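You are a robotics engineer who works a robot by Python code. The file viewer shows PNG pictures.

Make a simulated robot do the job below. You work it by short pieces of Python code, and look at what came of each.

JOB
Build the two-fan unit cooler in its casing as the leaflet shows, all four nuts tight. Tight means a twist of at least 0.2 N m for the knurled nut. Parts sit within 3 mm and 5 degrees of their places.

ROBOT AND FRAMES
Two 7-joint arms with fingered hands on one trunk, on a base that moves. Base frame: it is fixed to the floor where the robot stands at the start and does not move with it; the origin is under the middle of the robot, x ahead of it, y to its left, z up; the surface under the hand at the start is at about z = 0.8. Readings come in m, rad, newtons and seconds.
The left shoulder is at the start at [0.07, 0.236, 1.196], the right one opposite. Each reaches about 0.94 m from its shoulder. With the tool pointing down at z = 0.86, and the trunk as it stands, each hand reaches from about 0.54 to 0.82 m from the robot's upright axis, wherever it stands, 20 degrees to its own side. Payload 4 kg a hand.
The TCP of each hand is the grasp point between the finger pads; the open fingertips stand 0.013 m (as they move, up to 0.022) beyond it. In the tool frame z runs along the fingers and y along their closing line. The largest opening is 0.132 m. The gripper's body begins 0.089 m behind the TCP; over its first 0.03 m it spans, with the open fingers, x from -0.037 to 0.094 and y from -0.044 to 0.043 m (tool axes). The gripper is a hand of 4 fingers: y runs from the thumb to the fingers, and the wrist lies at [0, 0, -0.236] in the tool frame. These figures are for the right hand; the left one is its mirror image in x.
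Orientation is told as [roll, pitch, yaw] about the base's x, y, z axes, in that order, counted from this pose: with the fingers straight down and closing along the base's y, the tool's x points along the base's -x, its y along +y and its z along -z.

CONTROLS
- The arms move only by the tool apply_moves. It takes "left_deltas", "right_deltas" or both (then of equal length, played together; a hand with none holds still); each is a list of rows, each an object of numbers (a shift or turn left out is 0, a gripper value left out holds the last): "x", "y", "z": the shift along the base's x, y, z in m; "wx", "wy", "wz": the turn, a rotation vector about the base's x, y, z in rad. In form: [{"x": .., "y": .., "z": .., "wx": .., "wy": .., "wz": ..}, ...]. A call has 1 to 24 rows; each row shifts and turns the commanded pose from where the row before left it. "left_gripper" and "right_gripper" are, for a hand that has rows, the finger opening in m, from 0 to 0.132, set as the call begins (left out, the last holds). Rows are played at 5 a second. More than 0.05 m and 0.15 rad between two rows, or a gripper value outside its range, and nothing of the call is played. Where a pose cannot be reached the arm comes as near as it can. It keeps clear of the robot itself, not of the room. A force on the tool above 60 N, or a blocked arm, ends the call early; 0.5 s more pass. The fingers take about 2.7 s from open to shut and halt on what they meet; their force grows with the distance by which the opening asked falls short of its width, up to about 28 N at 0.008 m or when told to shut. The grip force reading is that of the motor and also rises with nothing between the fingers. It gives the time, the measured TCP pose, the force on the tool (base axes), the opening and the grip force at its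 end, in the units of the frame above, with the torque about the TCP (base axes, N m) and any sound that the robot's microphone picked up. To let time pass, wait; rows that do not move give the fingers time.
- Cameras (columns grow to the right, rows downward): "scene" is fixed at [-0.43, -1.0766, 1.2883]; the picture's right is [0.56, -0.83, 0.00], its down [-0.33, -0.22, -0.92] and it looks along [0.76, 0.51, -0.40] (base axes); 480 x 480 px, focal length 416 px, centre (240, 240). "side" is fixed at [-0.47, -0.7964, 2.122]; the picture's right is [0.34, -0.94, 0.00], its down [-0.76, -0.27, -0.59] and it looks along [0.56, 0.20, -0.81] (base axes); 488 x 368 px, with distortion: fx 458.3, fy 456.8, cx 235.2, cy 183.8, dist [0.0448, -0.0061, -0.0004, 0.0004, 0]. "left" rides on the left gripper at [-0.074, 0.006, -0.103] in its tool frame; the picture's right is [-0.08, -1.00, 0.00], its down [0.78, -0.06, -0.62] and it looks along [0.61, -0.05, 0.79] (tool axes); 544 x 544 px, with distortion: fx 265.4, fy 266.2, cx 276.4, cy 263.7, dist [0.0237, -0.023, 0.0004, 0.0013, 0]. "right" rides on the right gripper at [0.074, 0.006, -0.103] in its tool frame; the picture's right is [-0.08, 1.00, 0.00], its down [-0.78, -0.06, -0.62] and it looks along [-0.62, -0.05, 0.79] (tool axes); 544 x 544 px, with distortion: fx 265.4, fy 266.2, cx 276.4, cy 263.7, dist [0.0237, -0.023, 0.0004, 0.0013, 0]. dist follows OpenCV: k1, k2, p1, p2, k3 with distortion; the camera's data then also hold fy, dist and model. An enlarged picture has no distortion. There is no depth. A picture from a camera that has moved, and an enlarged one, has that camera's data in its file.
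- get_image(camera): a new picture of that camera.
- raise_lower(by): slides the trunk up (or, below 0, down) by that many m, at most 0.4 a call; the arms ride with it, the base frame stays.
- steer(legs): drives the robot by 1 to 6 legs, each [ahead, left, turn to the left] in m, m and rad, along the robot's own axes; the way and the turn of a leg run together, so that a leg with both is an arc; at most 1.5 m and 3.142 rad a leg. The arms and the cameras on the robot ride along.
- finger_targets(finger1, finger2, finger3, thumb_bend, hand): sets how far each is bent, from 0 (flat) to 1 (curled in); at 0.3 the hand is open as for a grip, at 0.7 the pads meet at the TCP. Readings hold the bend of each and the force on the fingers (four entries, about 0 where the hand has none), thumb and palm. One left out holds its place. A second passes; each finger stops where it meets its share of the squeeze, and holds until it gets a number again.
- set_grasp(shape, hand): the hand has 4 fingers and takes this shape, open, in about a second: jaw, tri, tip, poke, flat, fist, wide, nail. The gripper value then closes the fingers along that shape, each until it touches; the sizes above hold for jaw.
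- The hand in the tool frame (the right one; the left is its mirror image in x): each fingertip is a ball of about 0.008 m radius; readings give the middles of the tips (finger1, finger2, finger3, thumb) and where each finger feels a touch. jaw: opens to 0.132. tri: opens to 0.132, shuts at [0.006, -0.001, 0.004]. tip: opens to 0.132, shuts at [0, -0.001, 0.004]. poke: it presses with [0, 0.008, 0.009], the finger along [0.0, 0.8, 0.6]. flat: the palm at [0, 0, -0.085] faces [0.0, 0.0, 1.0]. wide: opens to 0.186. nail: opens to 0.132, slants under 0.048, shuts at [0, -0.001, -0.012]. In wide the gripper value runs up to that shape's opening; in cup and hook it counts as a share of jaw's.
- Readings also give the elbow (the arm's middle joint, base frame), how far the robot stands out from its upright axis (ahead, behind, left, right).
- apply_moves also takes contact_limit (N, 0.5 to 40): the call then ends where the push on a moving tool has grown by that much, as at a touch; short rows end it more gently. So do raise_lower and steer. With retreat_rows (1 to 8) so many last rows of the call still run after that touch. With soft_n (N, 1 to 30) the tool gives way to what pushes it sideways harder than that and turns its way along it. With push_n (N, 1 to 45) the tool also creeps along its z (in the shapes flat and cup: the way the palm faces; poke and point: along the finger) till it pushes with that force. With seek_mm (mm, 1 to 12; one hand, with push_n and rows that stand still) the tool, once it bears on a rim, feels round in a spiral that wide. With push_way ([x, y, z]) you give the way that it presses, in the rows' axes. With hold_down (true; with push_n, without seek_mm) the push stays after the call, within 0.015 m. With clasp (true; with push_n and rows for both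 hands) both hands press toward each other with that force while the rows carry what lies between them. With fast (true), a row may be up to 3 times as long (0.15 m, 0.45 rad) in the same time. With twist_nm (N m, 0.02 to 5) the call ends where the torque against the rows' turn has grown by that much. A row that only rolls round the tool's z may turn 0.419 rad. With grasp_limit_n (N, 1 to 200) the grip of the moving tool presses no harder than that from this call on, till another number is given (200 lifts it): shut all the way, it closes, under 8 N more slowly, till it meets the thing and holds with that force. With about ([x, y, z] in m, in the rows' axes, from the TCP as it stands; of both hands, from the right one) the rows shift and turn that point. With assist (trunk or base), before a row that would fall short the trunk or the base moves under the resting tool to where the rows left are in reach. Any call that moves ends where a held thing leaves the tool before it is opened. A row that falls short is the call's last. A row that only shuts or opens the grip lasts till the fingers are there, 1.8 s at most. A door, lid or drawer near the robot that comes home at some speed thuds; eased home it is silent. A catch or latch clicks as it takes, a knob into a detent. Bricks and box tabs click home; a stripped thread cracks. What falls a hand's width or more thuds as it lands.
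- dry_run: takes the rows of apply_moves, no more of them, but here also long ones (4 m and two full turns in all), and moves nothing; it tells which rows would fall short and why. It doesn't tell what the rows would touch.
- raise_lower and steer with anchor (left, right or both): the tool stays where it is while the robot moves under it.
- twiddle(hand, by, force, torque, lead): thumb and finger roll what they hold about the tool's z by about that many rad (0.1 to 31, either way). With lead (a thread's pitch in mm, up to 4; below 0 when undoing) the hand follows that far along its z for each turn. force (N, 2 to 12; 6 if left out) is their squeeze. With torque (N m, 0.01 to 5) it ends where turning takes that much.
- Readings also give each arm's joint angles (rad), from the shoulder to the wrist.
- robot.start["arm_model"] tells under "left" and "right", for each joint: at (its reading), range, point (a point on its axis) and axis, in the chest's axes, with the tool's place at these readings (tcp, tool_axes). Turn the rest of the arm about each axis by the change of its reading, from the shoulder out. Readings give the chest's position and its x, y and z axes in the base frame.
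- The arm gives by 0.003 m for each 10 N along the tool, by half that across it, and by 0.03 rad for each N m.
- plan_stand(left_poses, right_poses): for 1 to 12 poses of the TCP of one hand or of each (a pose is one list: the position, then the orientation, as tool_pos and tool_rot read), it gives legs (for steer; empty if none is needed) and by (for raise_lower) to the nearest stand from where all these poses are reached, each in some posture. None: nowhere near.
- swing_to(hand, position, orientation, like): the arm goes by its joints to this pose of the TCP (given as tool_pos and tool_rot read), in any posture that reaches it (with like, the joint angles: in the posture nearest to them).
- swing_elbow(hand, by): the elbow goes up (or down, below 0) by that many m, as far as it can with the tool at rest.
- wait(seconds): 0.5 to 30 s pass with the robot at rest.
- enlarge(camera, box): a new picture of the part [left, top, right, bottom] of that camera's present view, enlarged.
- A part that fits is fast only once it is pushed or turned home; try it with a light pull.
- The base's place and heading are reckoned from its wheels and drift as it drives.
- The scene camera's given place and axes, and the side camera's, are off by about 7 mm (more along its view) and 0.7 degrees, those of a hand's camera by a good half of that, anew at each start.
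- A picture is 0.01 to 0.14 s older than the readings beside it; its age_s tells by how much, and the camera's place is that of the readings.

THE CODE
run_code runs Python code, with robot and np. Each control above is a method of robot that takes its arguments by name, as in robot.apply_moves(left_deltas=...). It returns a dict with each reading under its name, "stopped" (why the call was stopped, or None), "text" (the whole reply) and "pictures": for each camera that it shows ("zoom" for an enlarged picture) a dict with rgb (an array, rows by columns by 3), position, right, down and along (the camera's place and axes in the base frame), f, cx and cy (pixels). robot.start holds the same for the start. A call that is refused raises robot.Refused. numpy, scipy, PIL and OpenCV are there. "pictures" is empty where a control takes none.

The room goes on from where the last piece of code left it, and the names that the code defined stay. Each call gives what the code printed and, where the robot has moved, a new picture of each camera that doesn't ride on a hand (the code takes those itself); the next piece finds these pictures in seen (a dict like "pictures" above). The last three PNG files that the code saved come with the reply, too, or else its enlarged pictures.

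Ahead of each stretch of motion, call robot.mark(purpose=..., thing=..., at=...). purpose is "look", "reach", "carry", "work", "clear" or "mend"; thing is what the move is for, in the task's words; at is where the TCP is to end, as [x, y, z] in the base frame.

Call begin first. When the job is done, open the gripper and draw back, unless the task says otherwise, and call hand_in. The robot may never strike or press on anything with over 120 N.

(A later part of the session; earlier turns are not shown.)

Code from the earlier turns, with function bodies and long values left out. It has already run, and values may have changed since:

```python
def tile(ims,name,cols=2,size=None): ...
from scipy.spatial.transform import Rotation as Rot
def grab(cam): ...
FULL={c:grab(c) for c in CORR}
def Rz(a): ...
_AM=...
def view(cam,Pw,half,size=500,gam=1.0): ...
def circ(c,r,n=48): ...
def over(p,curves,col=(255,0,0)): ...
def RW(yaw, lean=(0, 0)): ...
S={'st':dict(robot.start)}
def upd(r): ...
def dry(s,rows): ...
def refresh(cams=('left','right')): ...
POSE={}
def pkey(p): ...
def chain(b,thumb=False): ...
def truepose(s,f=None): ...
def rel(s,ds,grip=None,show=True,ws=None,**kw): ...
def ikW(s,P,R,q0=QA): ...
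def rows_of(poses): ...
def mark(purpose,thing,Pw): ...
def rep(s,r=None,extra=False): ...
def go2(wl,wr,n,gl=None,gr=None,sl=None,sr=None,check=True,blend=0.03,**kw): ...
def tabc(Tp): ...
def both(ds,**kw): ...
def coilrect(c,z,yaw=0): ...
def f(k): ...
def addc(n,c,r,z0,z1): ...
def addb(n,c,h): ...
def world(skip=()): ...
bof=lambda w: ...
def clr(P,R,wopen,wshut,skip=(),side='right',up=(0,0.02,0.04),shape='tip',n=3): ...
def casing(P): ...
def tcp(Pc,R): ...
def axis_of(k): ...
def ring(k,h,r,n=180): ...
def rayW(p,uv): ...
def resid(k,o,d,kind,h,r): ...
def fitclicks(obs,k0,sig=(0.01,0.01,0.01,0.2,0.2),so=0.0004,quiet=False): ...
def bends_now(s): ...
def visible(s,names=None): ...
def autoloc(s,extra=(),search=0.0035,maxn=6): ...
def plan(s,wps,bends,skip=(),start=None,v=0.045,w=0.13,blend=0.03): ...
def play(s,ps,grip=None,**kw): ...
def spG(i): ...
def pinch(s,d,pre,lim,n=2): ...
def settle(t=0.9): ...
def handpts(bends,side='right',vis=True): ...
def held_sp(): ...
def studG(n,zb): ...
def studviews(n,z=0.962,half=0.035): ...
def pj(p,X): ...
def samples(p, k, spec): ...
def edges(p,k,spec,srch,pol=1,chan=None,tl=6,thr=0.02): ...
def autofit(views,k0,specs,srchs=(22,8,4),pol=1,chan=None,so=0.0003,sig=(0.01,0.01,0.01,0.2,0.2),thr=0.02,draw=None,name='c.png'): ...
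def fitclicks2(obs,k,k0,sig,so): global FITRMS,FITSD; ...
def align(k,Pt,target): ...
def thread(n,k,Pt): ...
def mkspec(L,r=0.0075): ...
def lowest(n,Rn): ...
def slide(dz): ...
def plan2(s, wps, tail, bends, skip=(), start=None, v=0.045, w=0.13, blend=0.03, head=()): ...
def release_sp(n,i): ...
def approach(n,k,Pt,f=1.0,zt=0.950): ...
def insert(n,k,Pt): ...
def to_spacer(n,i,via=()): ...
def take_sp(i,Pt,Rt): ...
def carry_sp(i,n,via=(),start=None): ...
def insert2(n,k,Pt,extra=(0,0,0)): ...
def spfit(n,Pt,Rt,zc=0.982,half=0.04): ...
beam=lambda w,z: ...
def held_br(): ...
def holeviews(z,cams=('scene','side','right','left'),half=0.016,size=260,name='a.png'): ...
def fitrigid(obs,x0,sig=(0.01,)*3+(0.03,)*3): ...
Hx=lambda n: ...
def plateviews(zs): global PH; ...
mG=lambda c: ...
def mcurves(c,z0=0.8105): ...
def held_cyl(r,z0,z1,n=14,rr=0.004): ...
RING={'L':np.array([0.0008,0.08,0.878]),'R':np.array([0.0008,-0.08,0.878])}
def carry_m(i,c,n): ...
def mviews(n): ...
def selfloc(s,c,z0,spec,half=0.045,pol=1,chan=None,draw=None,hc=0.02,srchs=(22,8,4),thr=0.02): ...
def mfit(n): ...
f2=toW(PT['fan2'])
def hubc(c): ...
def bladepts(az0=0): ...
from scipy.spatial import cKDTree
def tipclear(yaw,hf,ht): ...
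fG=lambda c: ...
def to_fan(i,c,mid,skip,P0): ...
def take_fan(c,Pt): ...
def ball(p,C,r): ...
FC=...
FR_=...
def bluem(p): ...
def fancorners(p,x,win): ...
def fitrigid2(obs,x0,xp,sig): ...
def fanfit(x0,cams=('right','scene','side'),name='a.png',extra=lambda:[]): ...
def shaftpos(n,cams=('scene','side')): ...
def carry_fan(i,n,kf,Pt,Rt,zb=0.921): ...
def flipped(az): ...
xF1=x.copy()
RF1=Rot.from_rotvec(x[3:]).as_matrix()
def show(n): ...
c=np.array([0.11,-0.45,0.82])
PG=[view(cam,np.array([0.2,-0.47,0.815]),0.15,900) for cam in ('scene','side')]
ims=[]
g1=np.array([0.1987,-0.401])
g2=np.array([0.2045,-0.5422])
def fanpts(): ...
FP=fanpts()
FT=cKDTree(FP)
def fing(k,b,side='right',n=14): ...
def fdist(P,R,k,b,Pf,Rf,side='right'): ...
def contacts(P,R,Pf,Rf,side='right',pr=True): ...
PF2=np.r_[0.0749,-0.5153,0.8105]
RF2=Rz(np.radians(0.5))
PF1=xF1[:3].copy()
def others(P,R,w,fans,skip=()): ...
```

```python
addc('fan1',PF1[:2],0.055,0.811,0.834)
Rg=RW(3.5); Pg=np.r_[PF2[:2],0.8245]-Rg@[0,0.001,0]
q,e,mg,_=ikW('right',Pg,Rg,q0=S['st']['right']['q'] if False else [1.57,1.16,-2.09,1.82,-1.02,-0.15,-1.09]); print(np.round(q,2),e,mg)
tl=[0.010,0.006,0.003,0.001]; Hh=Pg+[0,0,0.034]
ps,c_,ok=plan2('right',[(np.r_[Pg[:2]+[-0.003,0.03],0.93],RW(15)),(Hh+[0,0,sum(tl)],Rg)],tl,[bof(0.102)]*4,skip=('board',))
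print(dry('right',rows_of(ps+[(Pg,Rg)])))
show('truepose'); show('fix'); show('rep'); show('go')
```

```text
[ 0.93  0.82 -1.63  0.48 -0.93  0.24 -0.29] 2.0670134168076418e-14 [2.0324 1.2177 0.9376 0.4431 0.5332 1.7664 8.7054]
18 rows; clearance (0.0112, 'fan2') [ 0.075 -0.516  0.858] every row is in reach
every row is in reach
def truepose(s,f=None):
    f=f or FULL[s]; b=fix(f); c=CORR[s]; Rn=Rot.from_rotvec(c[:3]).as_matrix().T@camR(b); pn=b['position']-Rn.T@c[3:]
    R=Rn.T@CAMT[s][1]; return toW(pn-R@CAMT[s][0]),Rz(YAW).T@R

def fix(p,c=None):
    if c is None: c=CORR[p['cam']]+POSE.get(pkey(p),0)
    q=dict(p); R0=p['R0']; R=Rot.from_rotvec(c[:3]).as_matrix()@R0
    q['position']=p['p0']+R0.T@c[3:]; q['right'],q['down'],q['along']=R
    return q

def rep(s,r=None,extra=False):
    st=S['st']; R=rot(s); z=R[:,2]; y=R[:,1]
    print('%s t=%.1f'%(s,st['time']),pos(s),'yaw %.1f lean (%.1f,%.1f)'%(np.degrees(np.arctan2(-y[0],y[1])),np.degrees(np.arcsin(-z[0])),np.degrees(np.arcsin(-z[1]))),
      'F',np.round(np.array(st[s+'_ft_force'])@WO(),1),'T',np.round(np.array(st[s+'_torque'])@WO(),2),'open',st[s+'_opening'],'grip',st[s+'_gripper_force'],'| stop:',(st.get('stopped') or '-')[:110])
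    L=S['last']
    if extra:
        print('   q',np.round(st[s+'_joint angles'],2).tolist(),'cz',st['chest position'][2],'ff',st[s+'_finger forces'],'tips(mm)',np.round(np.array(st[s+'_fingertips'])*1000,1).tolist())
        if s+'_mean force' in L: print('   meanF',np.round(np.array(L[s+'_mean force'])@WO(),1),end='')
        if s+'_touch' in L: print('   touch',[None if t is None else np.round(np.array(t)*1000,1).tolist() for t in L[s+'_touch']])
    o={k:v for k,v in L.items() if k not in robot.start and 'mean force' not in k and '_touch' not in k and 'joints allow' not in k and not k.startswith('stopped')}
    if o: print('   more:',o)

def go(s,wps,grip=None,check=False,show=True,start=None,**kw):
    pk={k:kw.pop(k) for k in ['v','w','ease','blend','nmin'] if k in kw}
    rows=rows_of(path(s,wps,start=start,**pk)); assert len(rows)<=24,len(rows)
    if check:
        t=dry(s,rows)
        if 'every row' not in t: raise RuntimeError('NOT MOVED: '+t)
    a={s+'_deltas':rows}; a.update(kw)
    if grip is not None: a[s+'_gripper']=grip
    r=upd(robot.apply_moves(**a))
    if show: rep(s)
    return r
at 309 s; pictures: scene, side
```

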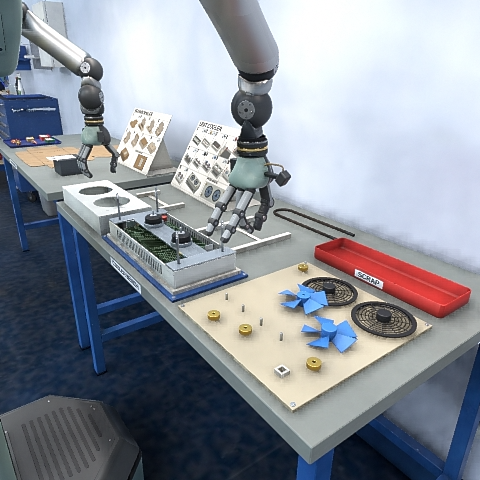

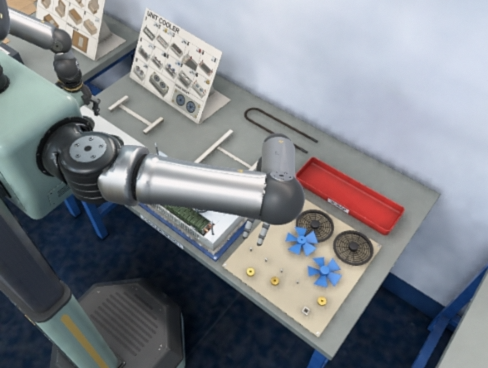

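```python
mark('reach','fan 2',Pg)
upd(robot.set_grasp(shape='jaw',hand='right'))
ps,c_,ok=plan2('right',[(np.r_[Pg[:2]+[-0.003,0.03],0.93],RW(15)),(Hh+[0,0,sum(tl)],Rg)],tl,[bof(0.102)]*4,skip=('board',))
assert ok
play('right',ps,grip=0.102,grasp_limit_n=10); settle(); rep('right',extra=True); rep('left')
def fanrel(s,x0,name='a.png'):
    FULL[s]=grab(s); POSE.pop(pkey(FULL[s]),None); x,k=fanfit(x0,cams=(s,),name=name); P,R=truepose(s); Rf=Rot.from_rotvec(x[3:]).as_matrix()
    print('in tool: base',np.round(R.T@(x[:3]-P)*1000,2),'axis',np.round(np.degrees(R.T@Rf[:,2]),1)); return x,P,R
x,P,R=fanrel('right',np.r_[PF2,0,0,0.009])
```

```text
18 rows; clearance (0.0112, 'fan2') [ 0.075 -0.516  0.858] every row is in reach
right t=313.7 [ 0.0768 -0.5151  0.8577] yaw 3.5 lean (-0.1,0.1) F [-0.1  0.2  0. ] T [-0.02  0.02 -0.01] open 0.1018 grip 0.1 | stop: -
right t=313.7 [ 0.0768 -0.5151  0.8577] yaw 3.5 lean (-0.1,0.1) F [-0.1  0.2  0. ] T [-0.02  0.02 -0.01] open 0.1018 grip 0.1 | stop: -
   q [1.14, 0.98, -1.94, 0.83, -0.84, 0.27, -0.04] cz 1.4448 ff [0.0, 0.0, 0.0, 0.0, 0.0, 0.0] tips(mm) [[22.7, 57.5, 6.1], [1.1, 58.8, 5.0], [-22.0, 58.5, 5.4], [-0.7, -59.6, 3.7]]
left t=313.7 [-0.0169  0.4421  0.9503] yaw 90.1 lean (0.1,0.2) F [ 0.3  0.3 -0.8] T [0.02 0.02 0.  ] open 0.0677 grip 0.1 | stop: -
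base [ 0.0748 -0.516   0.8113] tilt [-0.2  0.2] yaw 0.5 sd [0.25 0.14 0.45 0.49 0.48 0.18] res [0.2 0.3 0.3 0.1 0.1 0.1 0.2 0.3 0.1 0.1]
in tool: base [ 1.5  -0.61 46.35] axis [  0.1   0.3 -57.3]
at 314 s; pictures: scene, side, a.png
```

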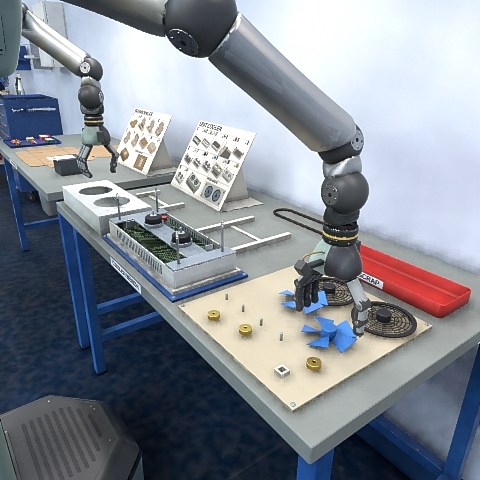

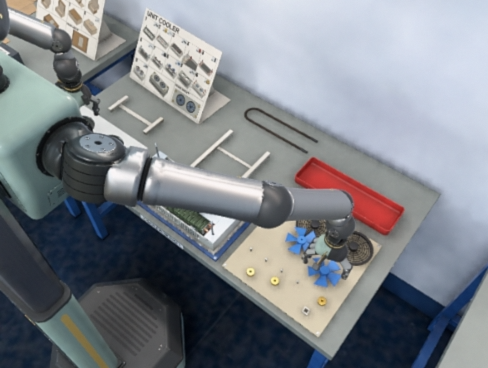

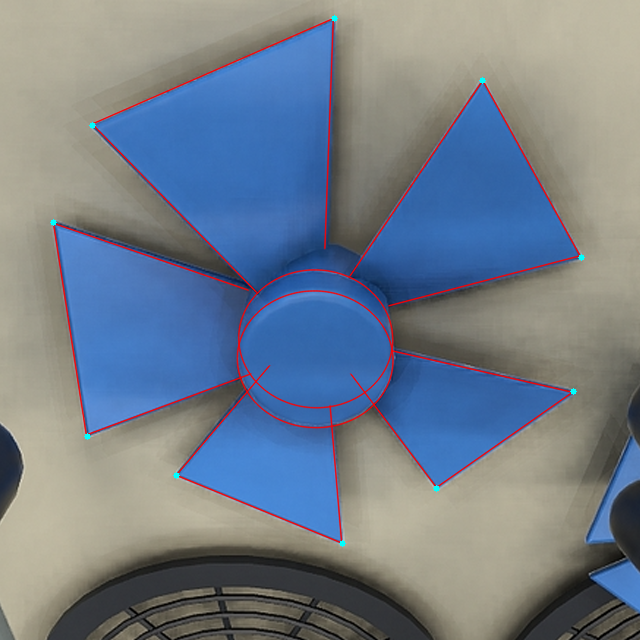

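```python
d=x[:3]-R@np.array([0,0.001,0.0142])-P; print(d)
xy=np.r_[d[:2],0]; dz=-d[2]
steps=np.array([0.008,0.008,0.006,0.004,0.003,0.002,0.001]); steps*=dz/steps.sum()
ds=[np.array([0,0,-s_])+(xy*0.6 if i==0 else xy*0.4 if i==1 else 0) for i,s_ in enumerate(steps)]
rel('right',ds,contact_limit=2.5); settle(); rep('right',extra=True)
x,P,R=fanrel('right',np.r_[PF2,0,0,0.009])
tile([view(cam,PF2+[0.01,0.02,0.01],0.09,800)['rgb'] for cam in ('scene','side')],'b.png',2)
```

```text
[-0.0014 -0.0017 -0.0322]
right t=315.8 [ 0.0751 -0.5181  0.8271] yaw 3.5 lean (-0.1,0.2) F [-0.2 -0.2  0.7] T [-0.04  0.02  0.  ] open 0.1018 grip 0.1 | stop: -
right t=315.8 [ 0.0751 -0.5181  0.8271] yaw 3.5 lean (-0.1,0.2) F [-0.2 -0.2  0.7] T [-0.04  0.02  0.  ] open 0.1018 grip 0.1 | stop: -
   q [1.05, 0.89, -1.95, 0.68, -0.78, 0.34, -0.05] cz 1.4448 ff [0.1, 0.0, 0.0, 0.0, 0.0, 0.0] tips(mm) [[22.7, 57.5, 6.1], [1.1, 58.8, 5.0], [-22.0, 58.5, 5.4], [-0.7, -59.6, 3.7]]
base [ 0.0745 -0.5159  0.8124] tilt [-0.1  0.1] yaw 0.4 sd [0.24 0.14 0.36 0.4  0.4  0.18] res [0.1 0.3 0.2 0.1 0.1 0.2 0.2 0.1 0.1 0.1]
in tool: base [ 0.62  1.02 15.26] axis [  0.1   0.  -57.3]
at 316 s; pictures: scene, side, a.png, b.png
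```

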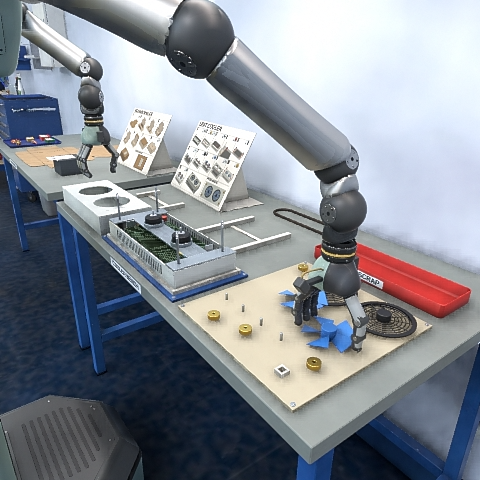

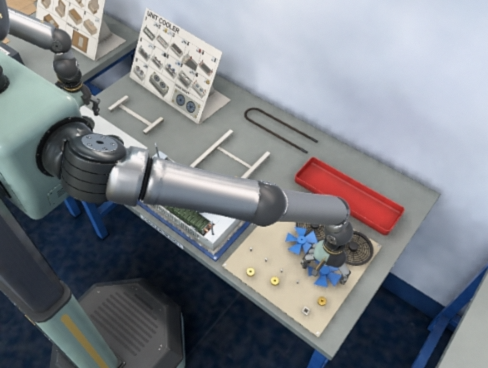

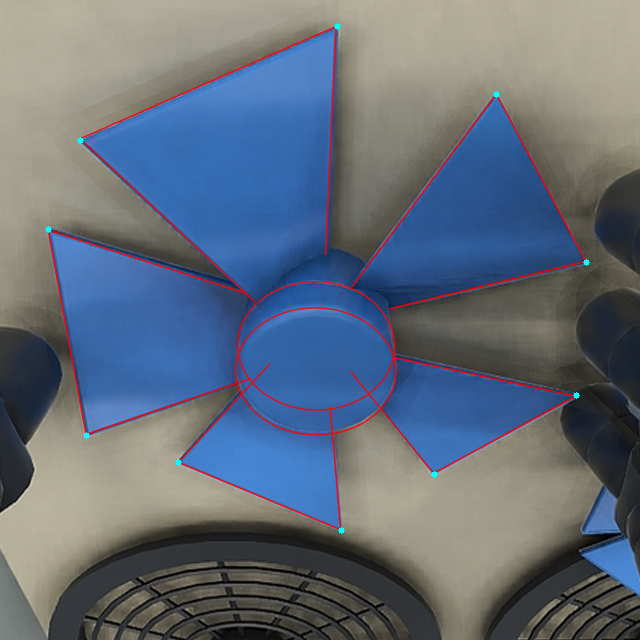

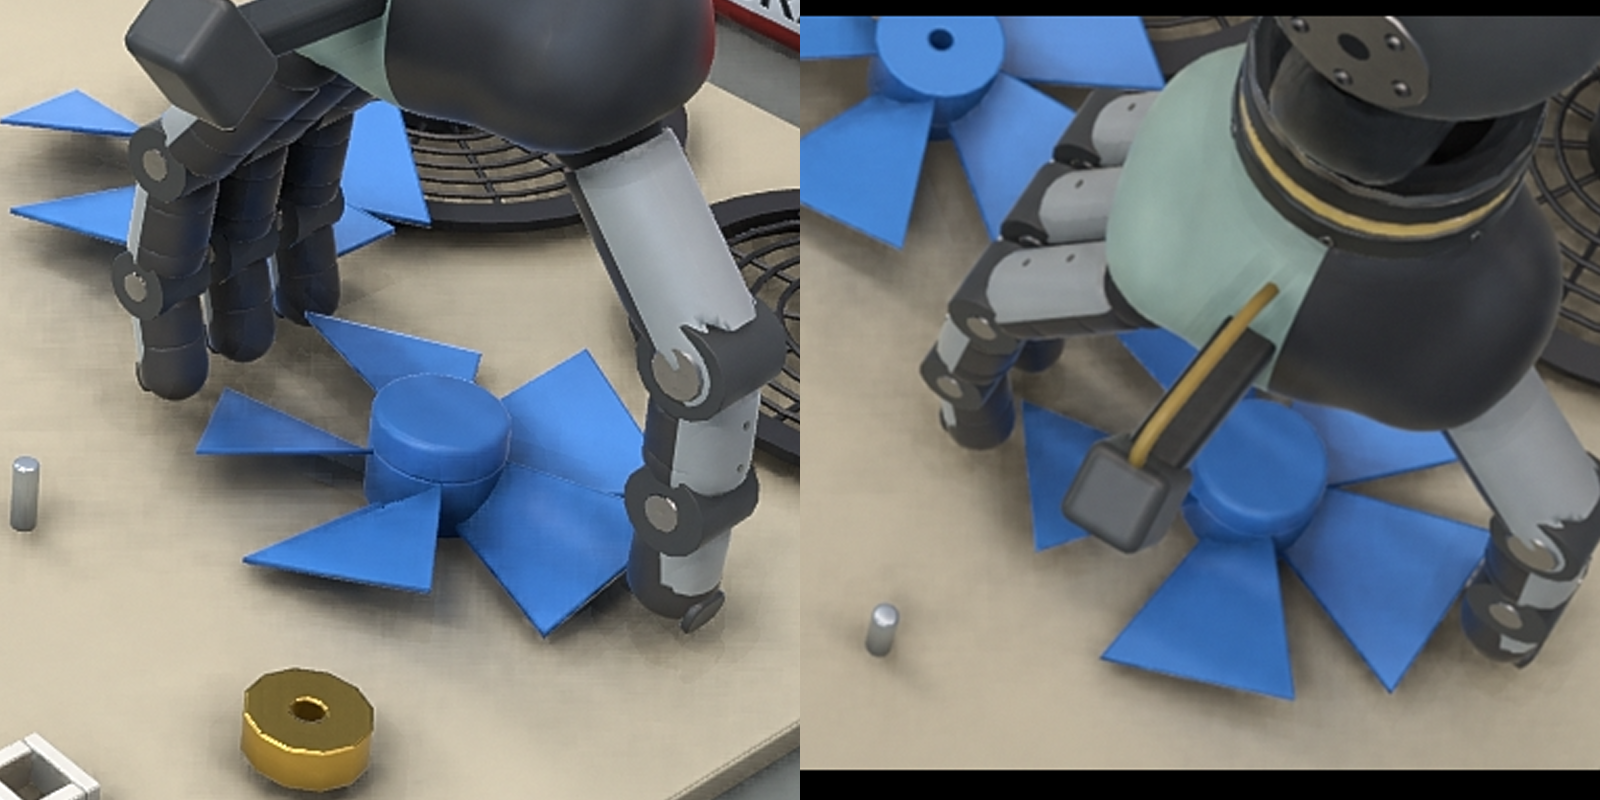

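```python
rel('right',[(-0.0004,0,-0.0006),(0,0,-0.0005),(0,0,-0.0004),(0,0,0)],contact_limit=1.5); rep('right',extra=True)
rel('right',[(0,0,0)]*2,grip=0.084,grasp_limit_n=10); settle(); rep('right',extra=True)
x,P,R=fanrel('right',np.r_[PF2+[0,0,0.002],0,0,0.009])
tile([view(cam,PF2+[0.01,0.02,0.01],0.09,800)['rgb'] for cam in ('scene','side')],'b.png',2)
```

```text
right t=316.8 [ 0.0753 -0.5182  0.826 ] yaw 3.5 lean (-0.1,0.2) F [-0.9 -0.8 -0.3] T [ 0.03 -0.01 -0.01] open 0.1018 grip 0.1 | stop: -
right t=316.8 [ 0.0753 -0.5182  0.826 ] yaw 3.5 lean (-0.1,0.2) F [-0.9 -0.8 -0.3] T [ 0.03 -0.01 -0.01] open 0.1018 grip 0.1 | stop: -
   q [1.05, 0.88, -1.95, 0.67, -0.78, 0.34, -0.05] cz 1.4448 ff [0.0, 0.0, 0.0, 0.0, 0.0, 0.0] tips(mm) [[22.7, 57.5, 6.1], [1.1, 58.8, 5.0], [-22.0, 58.5, 5.4], [-0.7, -59.6, 3.7]]
right t=318.3 [ 0.0747 -0.5182  0.826 ] yaw 3.5 lean (-0.1,0.2) F [ 0.  -0.1  1.8] T [-0.03  0.03  0.01] open 0.0847 grip 8.0 | stop: -
right t=318.3 [ 0.0747 -0.5182  0.826 ] yaw 3.5 lean (-0.1,0.2) F [ 0.  -0.1  1.8] T [-0.03  0.03  0.01] open 0.0847 grip 8.0 | stop: -
   q [1.05, 0.88, -1.95, 0.67, -0.78, 0.34, -0.05] cz 1.4448 ff [2.9, 0.1, 4.6, 0.0, 7.8, 0.0] tips(mm) [[23.6, 51.3, 4.9], [-0.3, 44.4, 5.0], [-23.2, 54.4, 4.5], [0.7, -54.1, 3.3]]
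   meanF [-0.   0.   0.2]   touch [[22.3, 47.7, 9.2], None, [-20.5, 48.5, 3.7], [-0.8, -48.5, 7.4]]
base [ 0.074  -0.516   0.8122] tilt [-1.9 -0.8] yaw 1.2 sd [0.31 0.17 0.53 0.57 0.51 0.2 ] res [0.2 0.1 0.1 0.3 0.5 0.2 0.1 0.1]
in tool: base [ 0.22  1.87 13.7 ] axis [  2.   -0.7 -57.3]
at 318 s; pictures: scene, side, a.png, b.png
```

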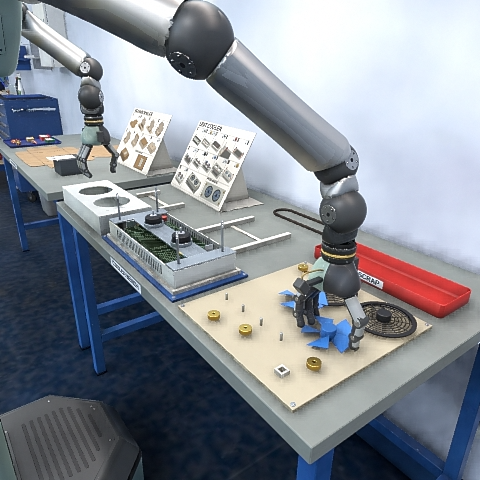

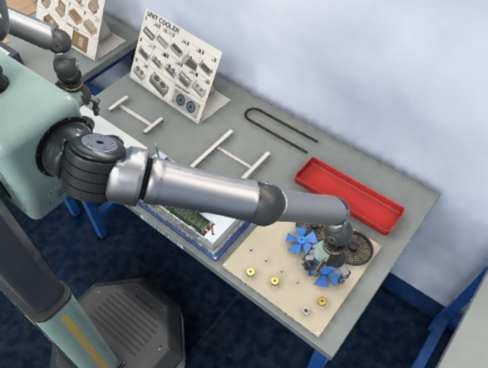

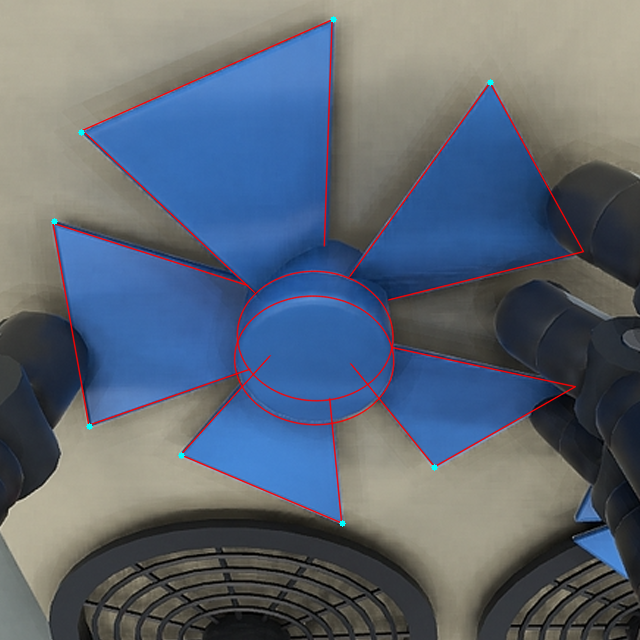

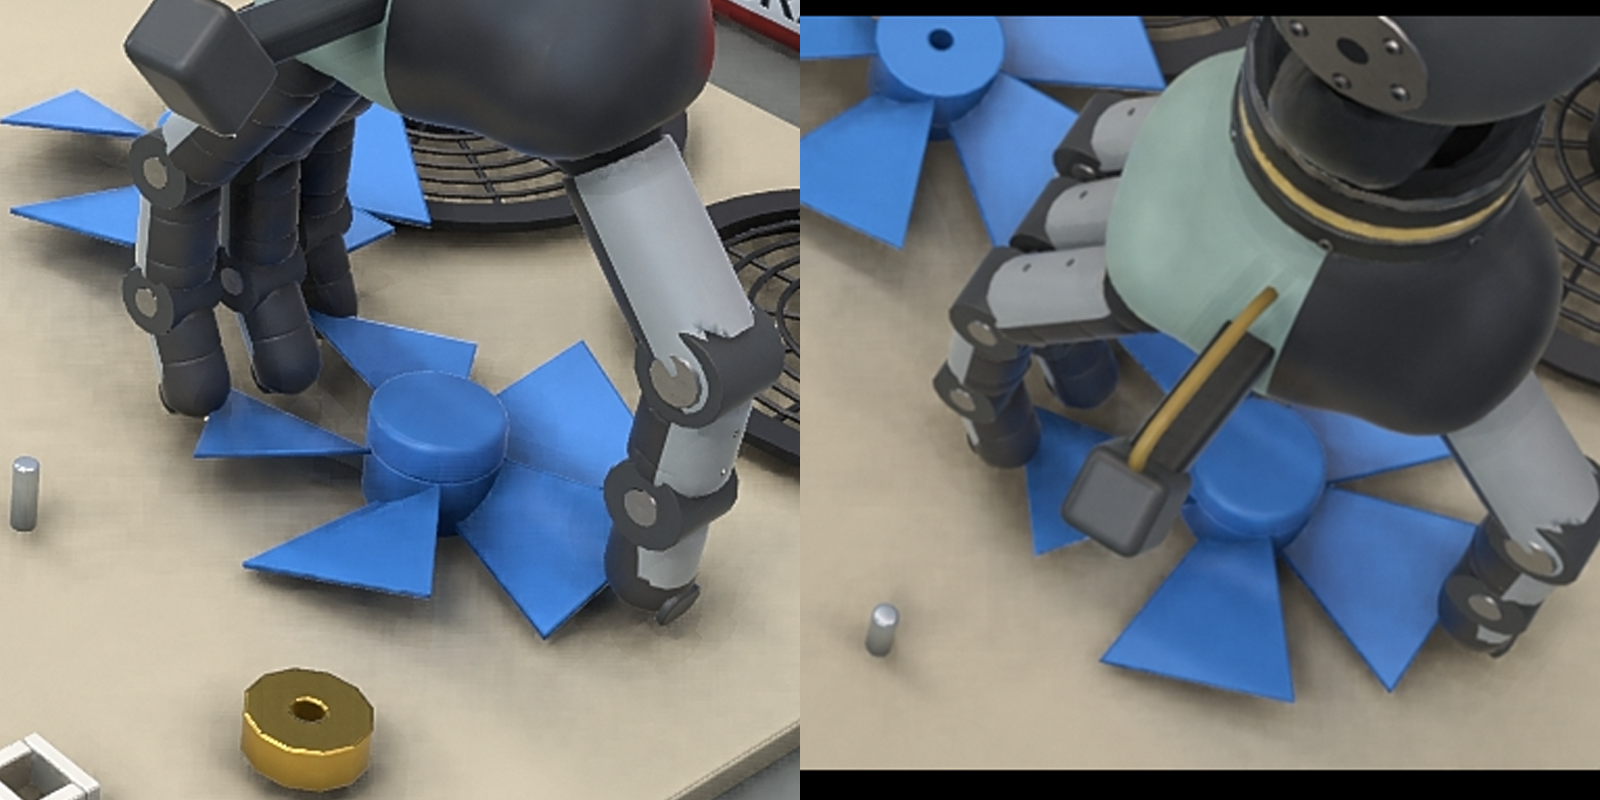

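```python
for i in range(4):
    upd(robot.wait(seconds=0.5)); rep('right',extra=True)
x,P,R=fanrel('right',x)
Rf=Rot.from_rotvec(x[3:]).as_matrix(); contacts(P,R,x[:3],Rf)
```

```text
right t=318.8 [ 0.0746 -0.5178  0.8263] yaw 3.5 lean (-0.1,0.2) F [0.  0.8 2.7] T [-0.01  0.01  0.04] open 0.0849 grip 3.5 | stop: -
   q [1.05, 0.88, -1.95, 0.67, -0.78, 0.34, -0.05] cz 1.4458 ff [2.0, 0.1, 2.5, 0.0, 4.0, 0.1] tips(mm) [[23.6, 51.3, 4.9], [0.1, 46.3, 4.8], [-23.2, 54.4, 4.5], [0.1, -56.2, 4.5]]
   meanF [-0.3 -0.3  2.6]   touch [[21.2, 47.2, 10.1], None, [-18.7, 48.8, 4.1], [-0.5, -48.9, 7.5]]
right t=319.3 [ 0.0747 -0.5176  0.8261] yaw 3.5 lean (-0.1,0.2) F [0.5 0.2 1.9] T [0.01 0.01 0.05] open 0.0853 grip 4.0 | stop: -
   q [1.05, 0.88, -1.95, 0.67, -0.78, 0.34, -0.05] cz 1.4458 ff [2.0, 0.0, 3.1, 0.0, 4.4, 0.0] tips(mm) [[23.6, 51.3, 4.9], [0.1, 46.3, 4.8], [-23.0, 52.9, 4.6], [-0.6, -55.7, 3.3]]
   meanF [-0.4  0.2  2. ]   touch [[22.0, 47.2, 9.6], None, [-18.5, 47.9, 4.2], [-0.6, -49.0, 6.9]]
right t=319.8 [ 0.0746 -0.5177  0.8261] yaw 3.5 lean (-0.1,0.2) F [0.5 0.1 2.4] T [0.02 0.06 0.02] open 0.0853 grip 3.5 | stop: -
   q [1.05, 0.88, -1.95, 0.67, -0.78, 0.34, -0.05] cz 1.4458 ff [2.0, 0.0, 3.1, 0.2, 4.4, 0.0] tips(mm) [[23.6, 51.3, 4.9], [0.1, 46.3, 4.8], [-23.0, 52.9, 4.6], [-0.6, -55.7, 3.3]]
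   meanF [-0.4  0.4  2.1]   touch [[21.6, 47.6, 9.4], None, [-19.0, 48.8, 3.5], [-0.7, -48.1, 6.8]]
right t=320.3 [ 0.0748 -0.5178  0.8261] yaw 3.5 lean (-0.1,0.2) F [-0.4 -0.1  2.5] T [-0.02  0.05  0.  ] open 0.0851 grip 5.1 | stop: -
   q [1.05, 0.88, -1.95, 0.67, -0.78, 0.34, -0.05] cz 1.4458 ff [2.0, 0.0, 2.8, 0.1, 4.3, 0.1] tips(mm) [[23.6, 51.3, 4.9], [0.1, 46.3, 4.8], [-22.7, 53.9, 5.1], [-0.3, -54.8, 2.8]]
   meanF [-0.4  0.3  1.9]   touch [[22.0, 46.7, 9.5], None, [-19.0, 48.8, 3.4], [-1.7, -48.9, 7.9]]
base [ 0.0741 -0.5162  0.812 ] tilt [-1.9 -0.2] yaw 1.1 sd [0.3  0.17 0.51 0.57 0.49 0.19] res [0.2 0.1 0.1 0.2 0.2 0.2 0.1 0.1]
in tool: base [ 0.22  1.33 14.06] axis [  1.9  -0.2 -57.3]
  f1 b 0.418 w 0.0931 contact [19.6 47.9  8. ] n [-0.42 -0.81  0.42]
  f2 b 0.538 w 0.0535 contact [ 5.8 33.7 10.3] n [ 0.7  -0.13  0.7 ]
  f3 b 0.409 w 0.0960 contact [-17.9  49.8  -0.1] n [ 0.62 -0.78 -0.08]
  f4 b 0.412 w 0.0950 contact [ -0.7 -48.3   4.1] n [-0.08  1.   -0.05]
at 320 s; pictures: scene, side, a.png
```

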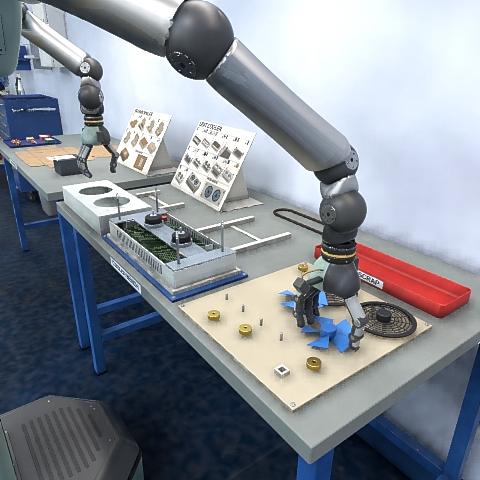

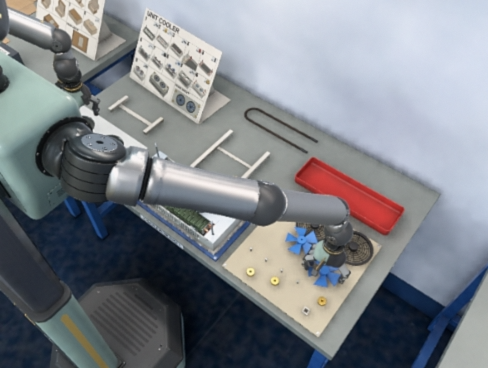

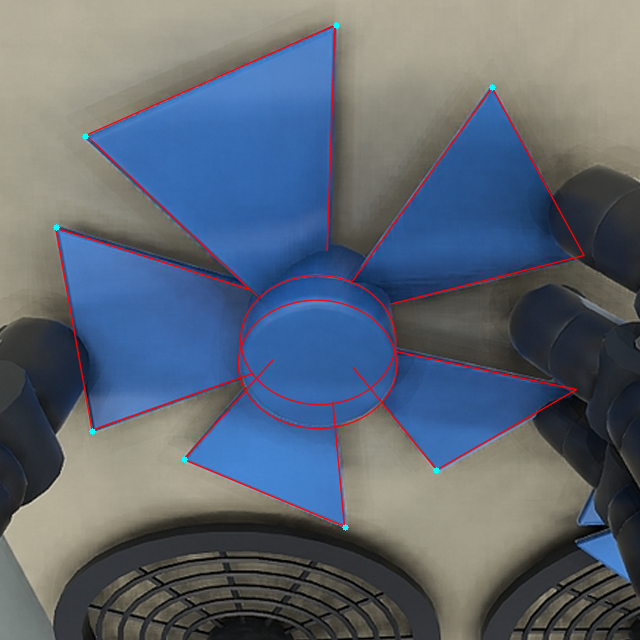

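```python
rel('right',[(0,0,0)],grip=0.101)
wz=np.radians(1.0)
rel('right',[(0,0,-0.0008),(0,0,-0.0007),(0,0,-0.0005),(0,0,-0.0005),(0,0,-0.0004),(0,0,-0.0004),(0,0,-0.0004),(0,0,0)],ws=[(0,0,wz),(0,0,wz)]+[(0,0,0)]*6,contact_limit=1.5); settle(); rep('right',extra=True)
x,P,R=fanrel('right',x)
tile([view(cam,PF2+[0.01,0.02,0.01],0.09,800)['rgb'] for cam in ('scene','side')],'b.png',2)
```

```text
right t=321.7 [ 0.0741 -0.5185  0.8251] yaw 3.5 lean (-0.1,0.2) F [-0.4 -0.3  0.6] T [ 0.    0.   -0.01] open 0.1007 grip 0.0 | stop: -
right t=323.7 [ 0.0746 -0.5181  0.8225] yaw 5.4 lean (-0.1,0.1) F [-0.1 -0.6  1.2] T [0.06 0.02 0.02] open 0.101 grip 0.1 | stop: -
right t=323.7 [ 0.0746 -0.5181  0.8225] yaw 5.4 lean (-0.1,0.1) F [-0.1 -0.6  1.2] T [0.06 0.02 0.02] open 0.101 grip 0.1 | stop: -
   q [1.04, 0.87, -1.96, 0.64, -0.77, 0.36, -0.08] cz 1.4458 ff [0.0, 0.7, 0.0, 0.1, 0.1, 0.0] tips(mm) [[22.4, 59.0, 5.2], [-0.2, 57.7, 5.2], [-23.1, 58.8, 5.2], [-0.1, -60.0, 3.0]]
   touch [None, [0.5, 62.5, 13.8], None, None]
base [ 0.0754 -0.5168  0.8123] tilt [-0.1  0.2] yaw 1.6 sd [0.26 0.15 0.39 0.46 0.41 0.19] res [0.3 0.3 0.3 0.1 0.2 0.3 0.1 0.1 0.2]
in tool: base [0.3  1.66 9.98] axis [  0.    0.2 -57.3]
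at 324 s; pictures: scene, side, a.png, b.png
```

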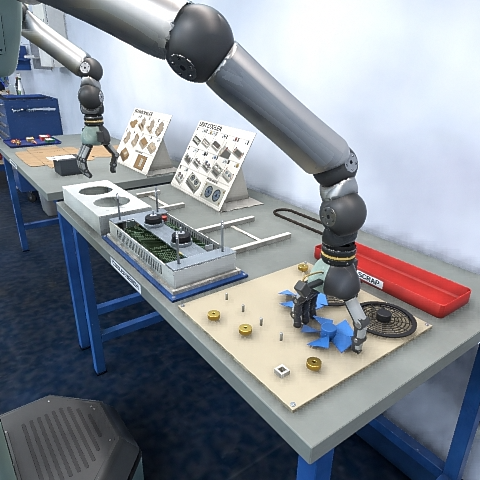

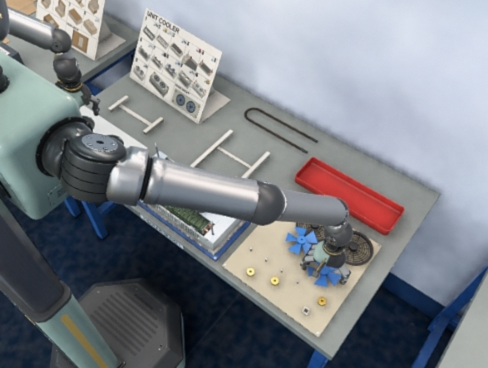

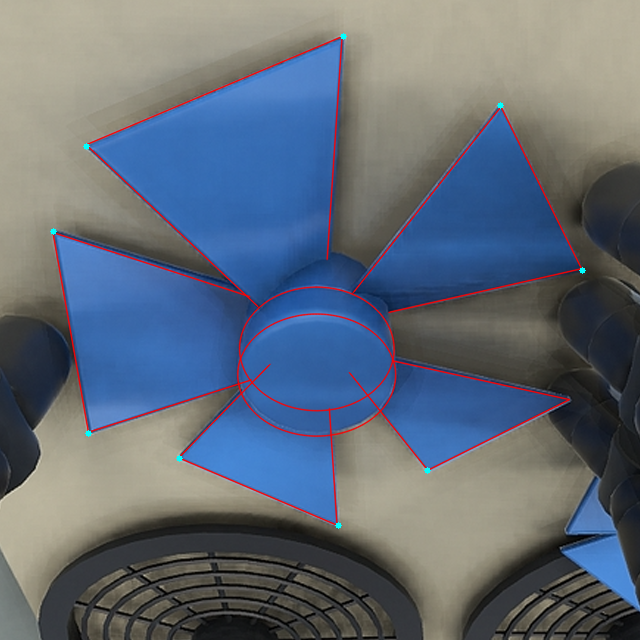

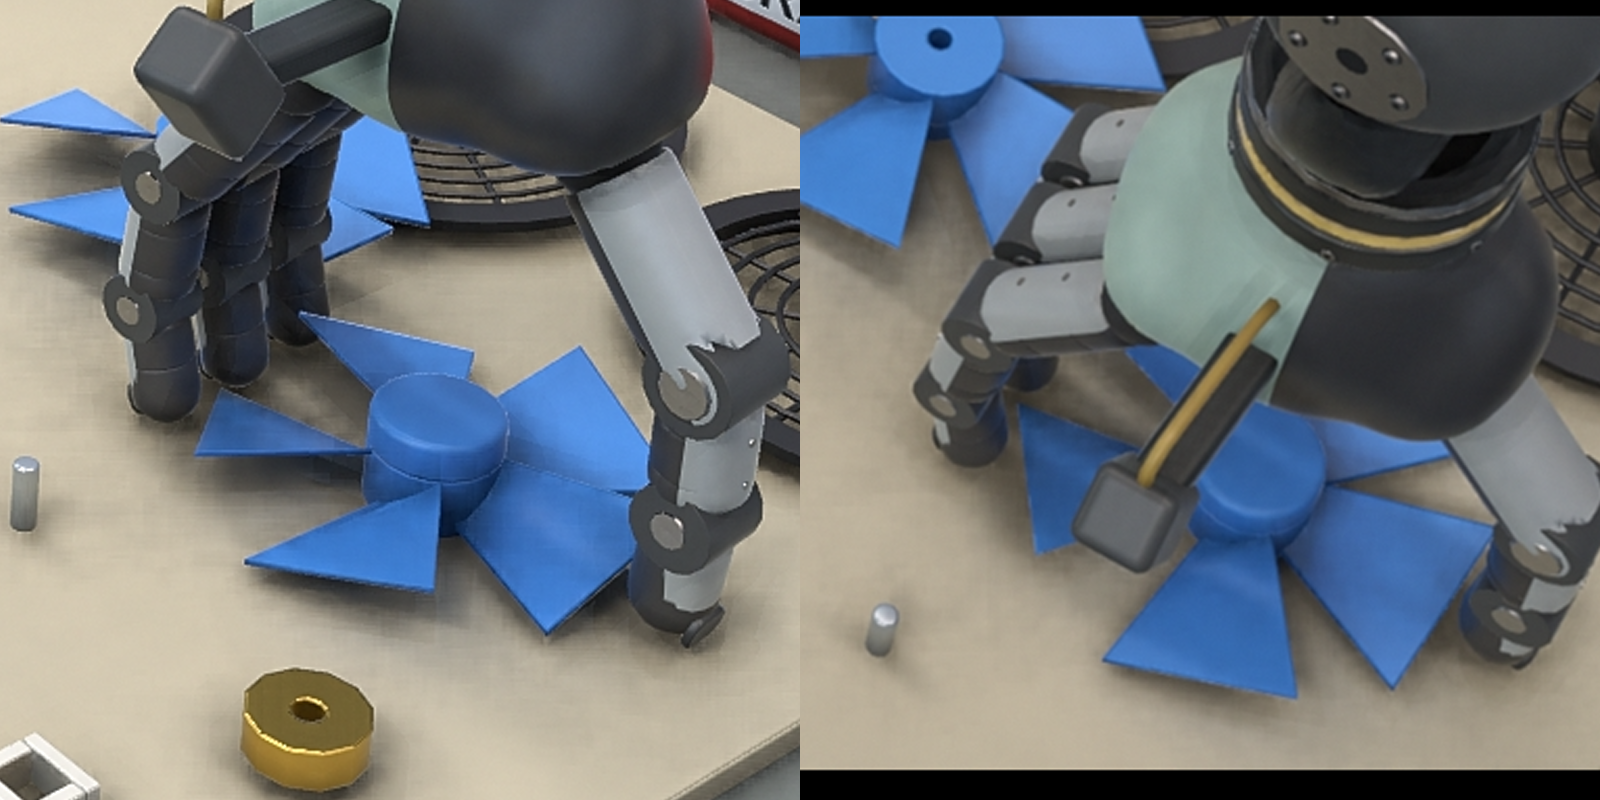

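```python
r=upd(robot.finger_targets(hand='right',finger1=0.48,finger3=0.47,thumb_bend=0.475)); rep('right',extra=True)
upd(robot.wait(seconds=0.6)); rep('right',extra=True)
x,P,R=fanrel('right',x)
p=view('right',x[:3]+[0,0,0.005],0.085,900)
tp=np.array(S['st']['right_fingertips']); 
im=over(p,[ball(p,P+R@t,0.008+(0.001 if i==3 else 0)) for i,t in enumerate(tp)]); tile([im],'b.png',1)
print(r['text'][:1500])
```

```text
right t=324.8 [ 0.0745 -0.5179  0.8218] yaw 5.4 lean (-0.1,-0.1) F [ 0.8 -1.   3. ] T [0.05 0.03 0.  ] open 0.0964 grip 6.3 | stop: -
   q [1.04, 0.87, -1.96, 0.64, -0.77, 0.36, -0.08] cz 1.4458 ff [3.8, 0.0, 3.3, 0.0, 6.9, 0.1] tips(mm) [[22.8, 54.8, 6.0], [0.0, 58.6, 5.4], [-22.9, 54.8, 6.0], [-0.5, -54.1, 5.4]]
   meanF [0.2 0.2 1.7]   touch [[20.3, 50.7, 8.0], None, [-20.0, 50.7, 2.7], [-0.3, -47.1, 4.5]]
right t=325.4 [ 0.0745 -0.5179  0.8219] yaw 5.4 lean (-0.1,0.1) F [-0.1 -0.1  2.4] T [ 0.05 -0.02 -0.01] open 0.0964 grip 7.3 | stop: -
   q [1.04, 0.87, -1.96, 0.64, -0.77, 0.36, -0.08] cz 1.4458 ff [3.8, 0.0, 3.5, 0.1, 7.1, 0.0] tips(mm) [[22.8, 54.8, 6.0], [0.0, 58.6, 5.4], [-22.9, 54.8, 6.0], [-0.5, -54.1, 5.4]]
   meanF [ 0.  -0.2  2.8]   touch [[20.2, 51.2, 8.6], None, [-20.6, 52.1, 3.1], [-0.4, -47.6, 4.9]]
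base [ 0.0749 -0.5141  0.8121] tilt [-0.3 -0.5] yaw 2.3 sd [0.25 0.14 0.35 0.4  0.4  0.19] res [0.2 0.1 0.2 0.2 0.1 0.1 0.3 0.3 0.2 0.2]
in tool: base [ 0.6   3.17 10.61] axis [  0.4  -0.4 -57.3]
time: 324.8
left_tool_pos: [0.4429, 0.0874, 0.9503]
left_tool_rot: [0.001, 0.004, 1.231]
left_ft_force: [-0.1, -1.3, 0.3]
left_mean force: [-0.14, -0.05, -0.12]
left_torque: [0.02, 0.0, -0.02]
left_opening: 0.0677
left_gripper_force: 0.0
left_shape: jaw
left_bend: [0.5, 0.5, 0.5, 0.5]
left_finger forces: [0.0, 0.0, 0.0, 0.0, 0.0, 0.0]
left_fingertips: [[-0.0229, 0.0421, 0.0051], [-0.0002, 0.0425, 0.0049], [0.023, 0.0422, 0.0062], [0.0002, -0.0441, 0.0037]]
left_joint angles: [1.529, 1.119, -2.161, 1.963, -0.981, -0.241, -0.808]
left_elbow: [0.3609, 0.3107, 1.4185]
right_tool_pos: [0.2081, -0.8482, 0.8218]
right_tool_rot: [0.001, -0.001, -0.247]
right_ft_force: [0.4, -1.2, 3.0]
right_mean force: [0.26, 0.16, 1.67]
right_torque: [0.06, 0.01, 0.0]
right_opening: 0.0964
right_gripper_force: 6.3
right_shape: fingers
right_bend: [0.41, 0.39, 0.42, 0.42]
right_finger forces: [3.8, 0.0, 3.3, 0.0, 6.9, 0.1]
right_fingertips: [[0.0228, 0.0548, 0.006], [0.0, 0.0586, 0.0054], [-0.0229, 0.0548, 0.006], [-0.0005, -0.0541, 0.0054]]
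right_touch: [[0.0203, 0.0507, 0.008], -, [-0.02, 0.0507, 0.0027], [-0.0003, -0.0471, 0.0045]]
right_joint angles: [1.044, 0.867, -1.962, 0.642, -0.77, 0.361, -0.08]
right_elbow: [0.0602, -0.661, 1.3108]
trunk travel left (down, up): [-0.926, 0.014]
robot x, y, heading: [-0.0475, -0.1208, -0.33]
stands out: [0.522, 0.288, 0.617, 0.687]
chest position: [-0.0416, -0.1191, 1.4458]
chest axes: [[0.9466, -0.3224, -0.003], [0.3224, 0.9466, 0.0002], [0.0027, -0.0012, 1.
at 325 s; pictures: scene, side, a.png, b.png
```

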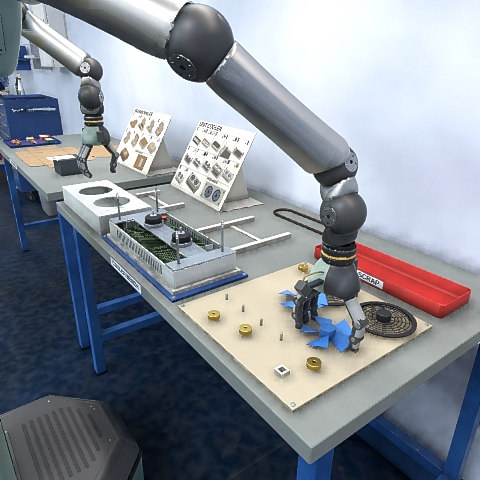

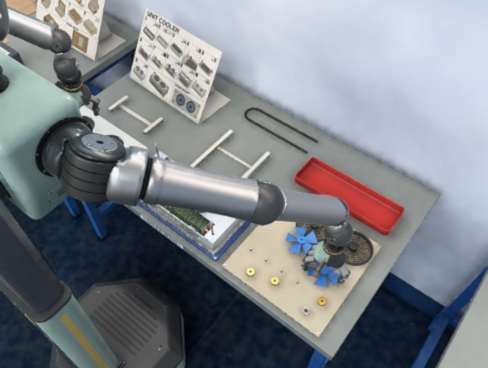

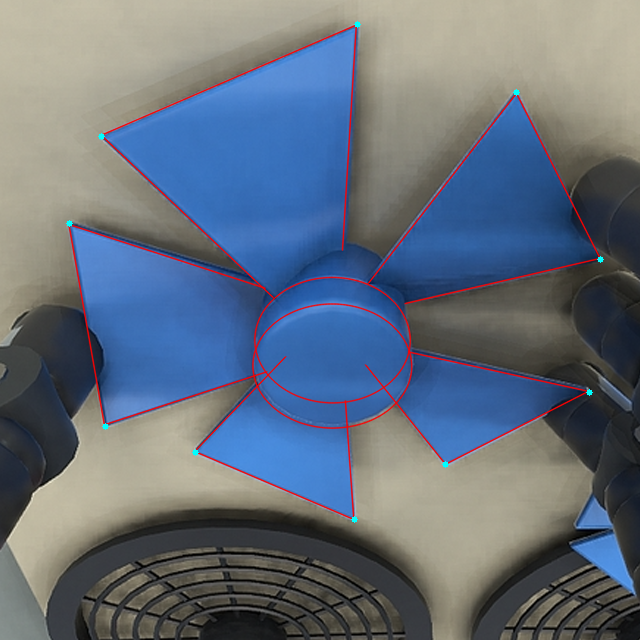

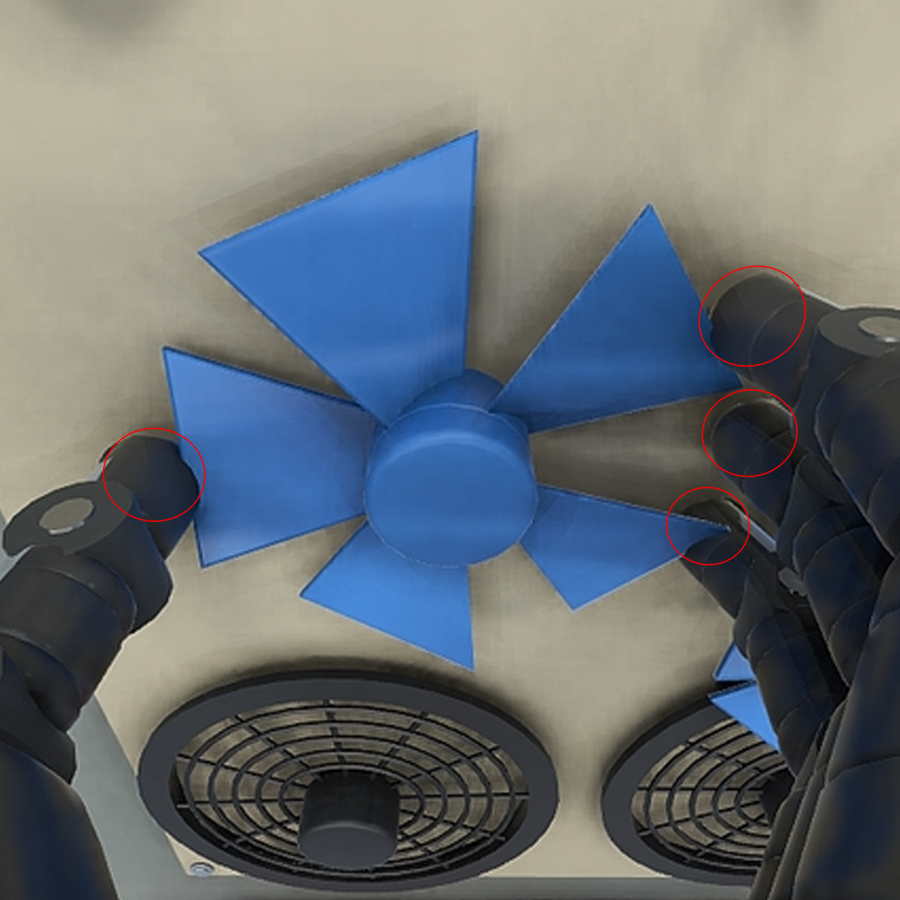

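```python
mark('carry','fan 2',np.r_[RING['R'][:2],0.91])
rel('right',[(0,0,0.002),(0,0,0.004),(0,0,0.006),(0,0,0.005),(0,0,0.003)]); settle(); rep('right',extra=True)
x,P,R=fanrel('right',x+np.r_[0,0,0.019,0,0,0])
xx,kk=fanfit(x-np.r_[0,0,0.002,0,0,0],cams=('scene','side'),name='b.png')
```

```text
right t=326.9 [ 0.0743 -0.5176  0.8402] yaw 5.5 lean (-0.1,0.1) F [-0.7  0.2 -0.6] T [ 0.05  0.02 -0.01] open 0.0963 grip 7.2 | stop: -
right t=326.9 [ 0.0743 -0.5176  0.8402] yaw 5.5 lean (-0.1,0.1) F [-0.7  0.2 -0.6] T [ 0.05  0.02 -0.01] open 0.0963 grip 7.2 | stop: -
   q [1.11, 0.92, -2.01, 0.76, -0.77, 0.33, -0.04] cz 1.4467 ff [3.2, 0.0, 3.2, 0.0, 6.9, 0.0] tips(mm) [[22.8, 54.8, 6.0], [0.0, 58.6, 5.4], [-22.9, 54.8, 6.0], [-0.5, -54.1, 5.4]]
   touch [[19.6, 50.2, 7.7], None, [-19.9, 50.7, 1.8], [0.1, -47.5, 5.1]]
base [ 0.0731 -0.5142  0.8291] tilt [-1.4 -0.6] yaw 2.3 sd [0.26 0.15 0.39 0.47 0.43 0.2 ] res [0.4 0.2 0.3 0.2 0.2 0.3 0.1 0.1 0.3]
in tool: base [ 0.43  3.46 10.98] axis [  1.4  -0.5 -57.3]
base [ 0.0741 -0.5126  0.828 ] tilt [-1.8 -1.3] yaw 2.5 sd [0.32 0.26 0.35 0.33 0.3  0.18] res [0.2 0.3 0.3 0.6 0.7 0.1 0.2 0.2 0.  0.1 0.5 0.7 1. ]
at 327 s; pictures: scene, side, a.png, b.png
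```

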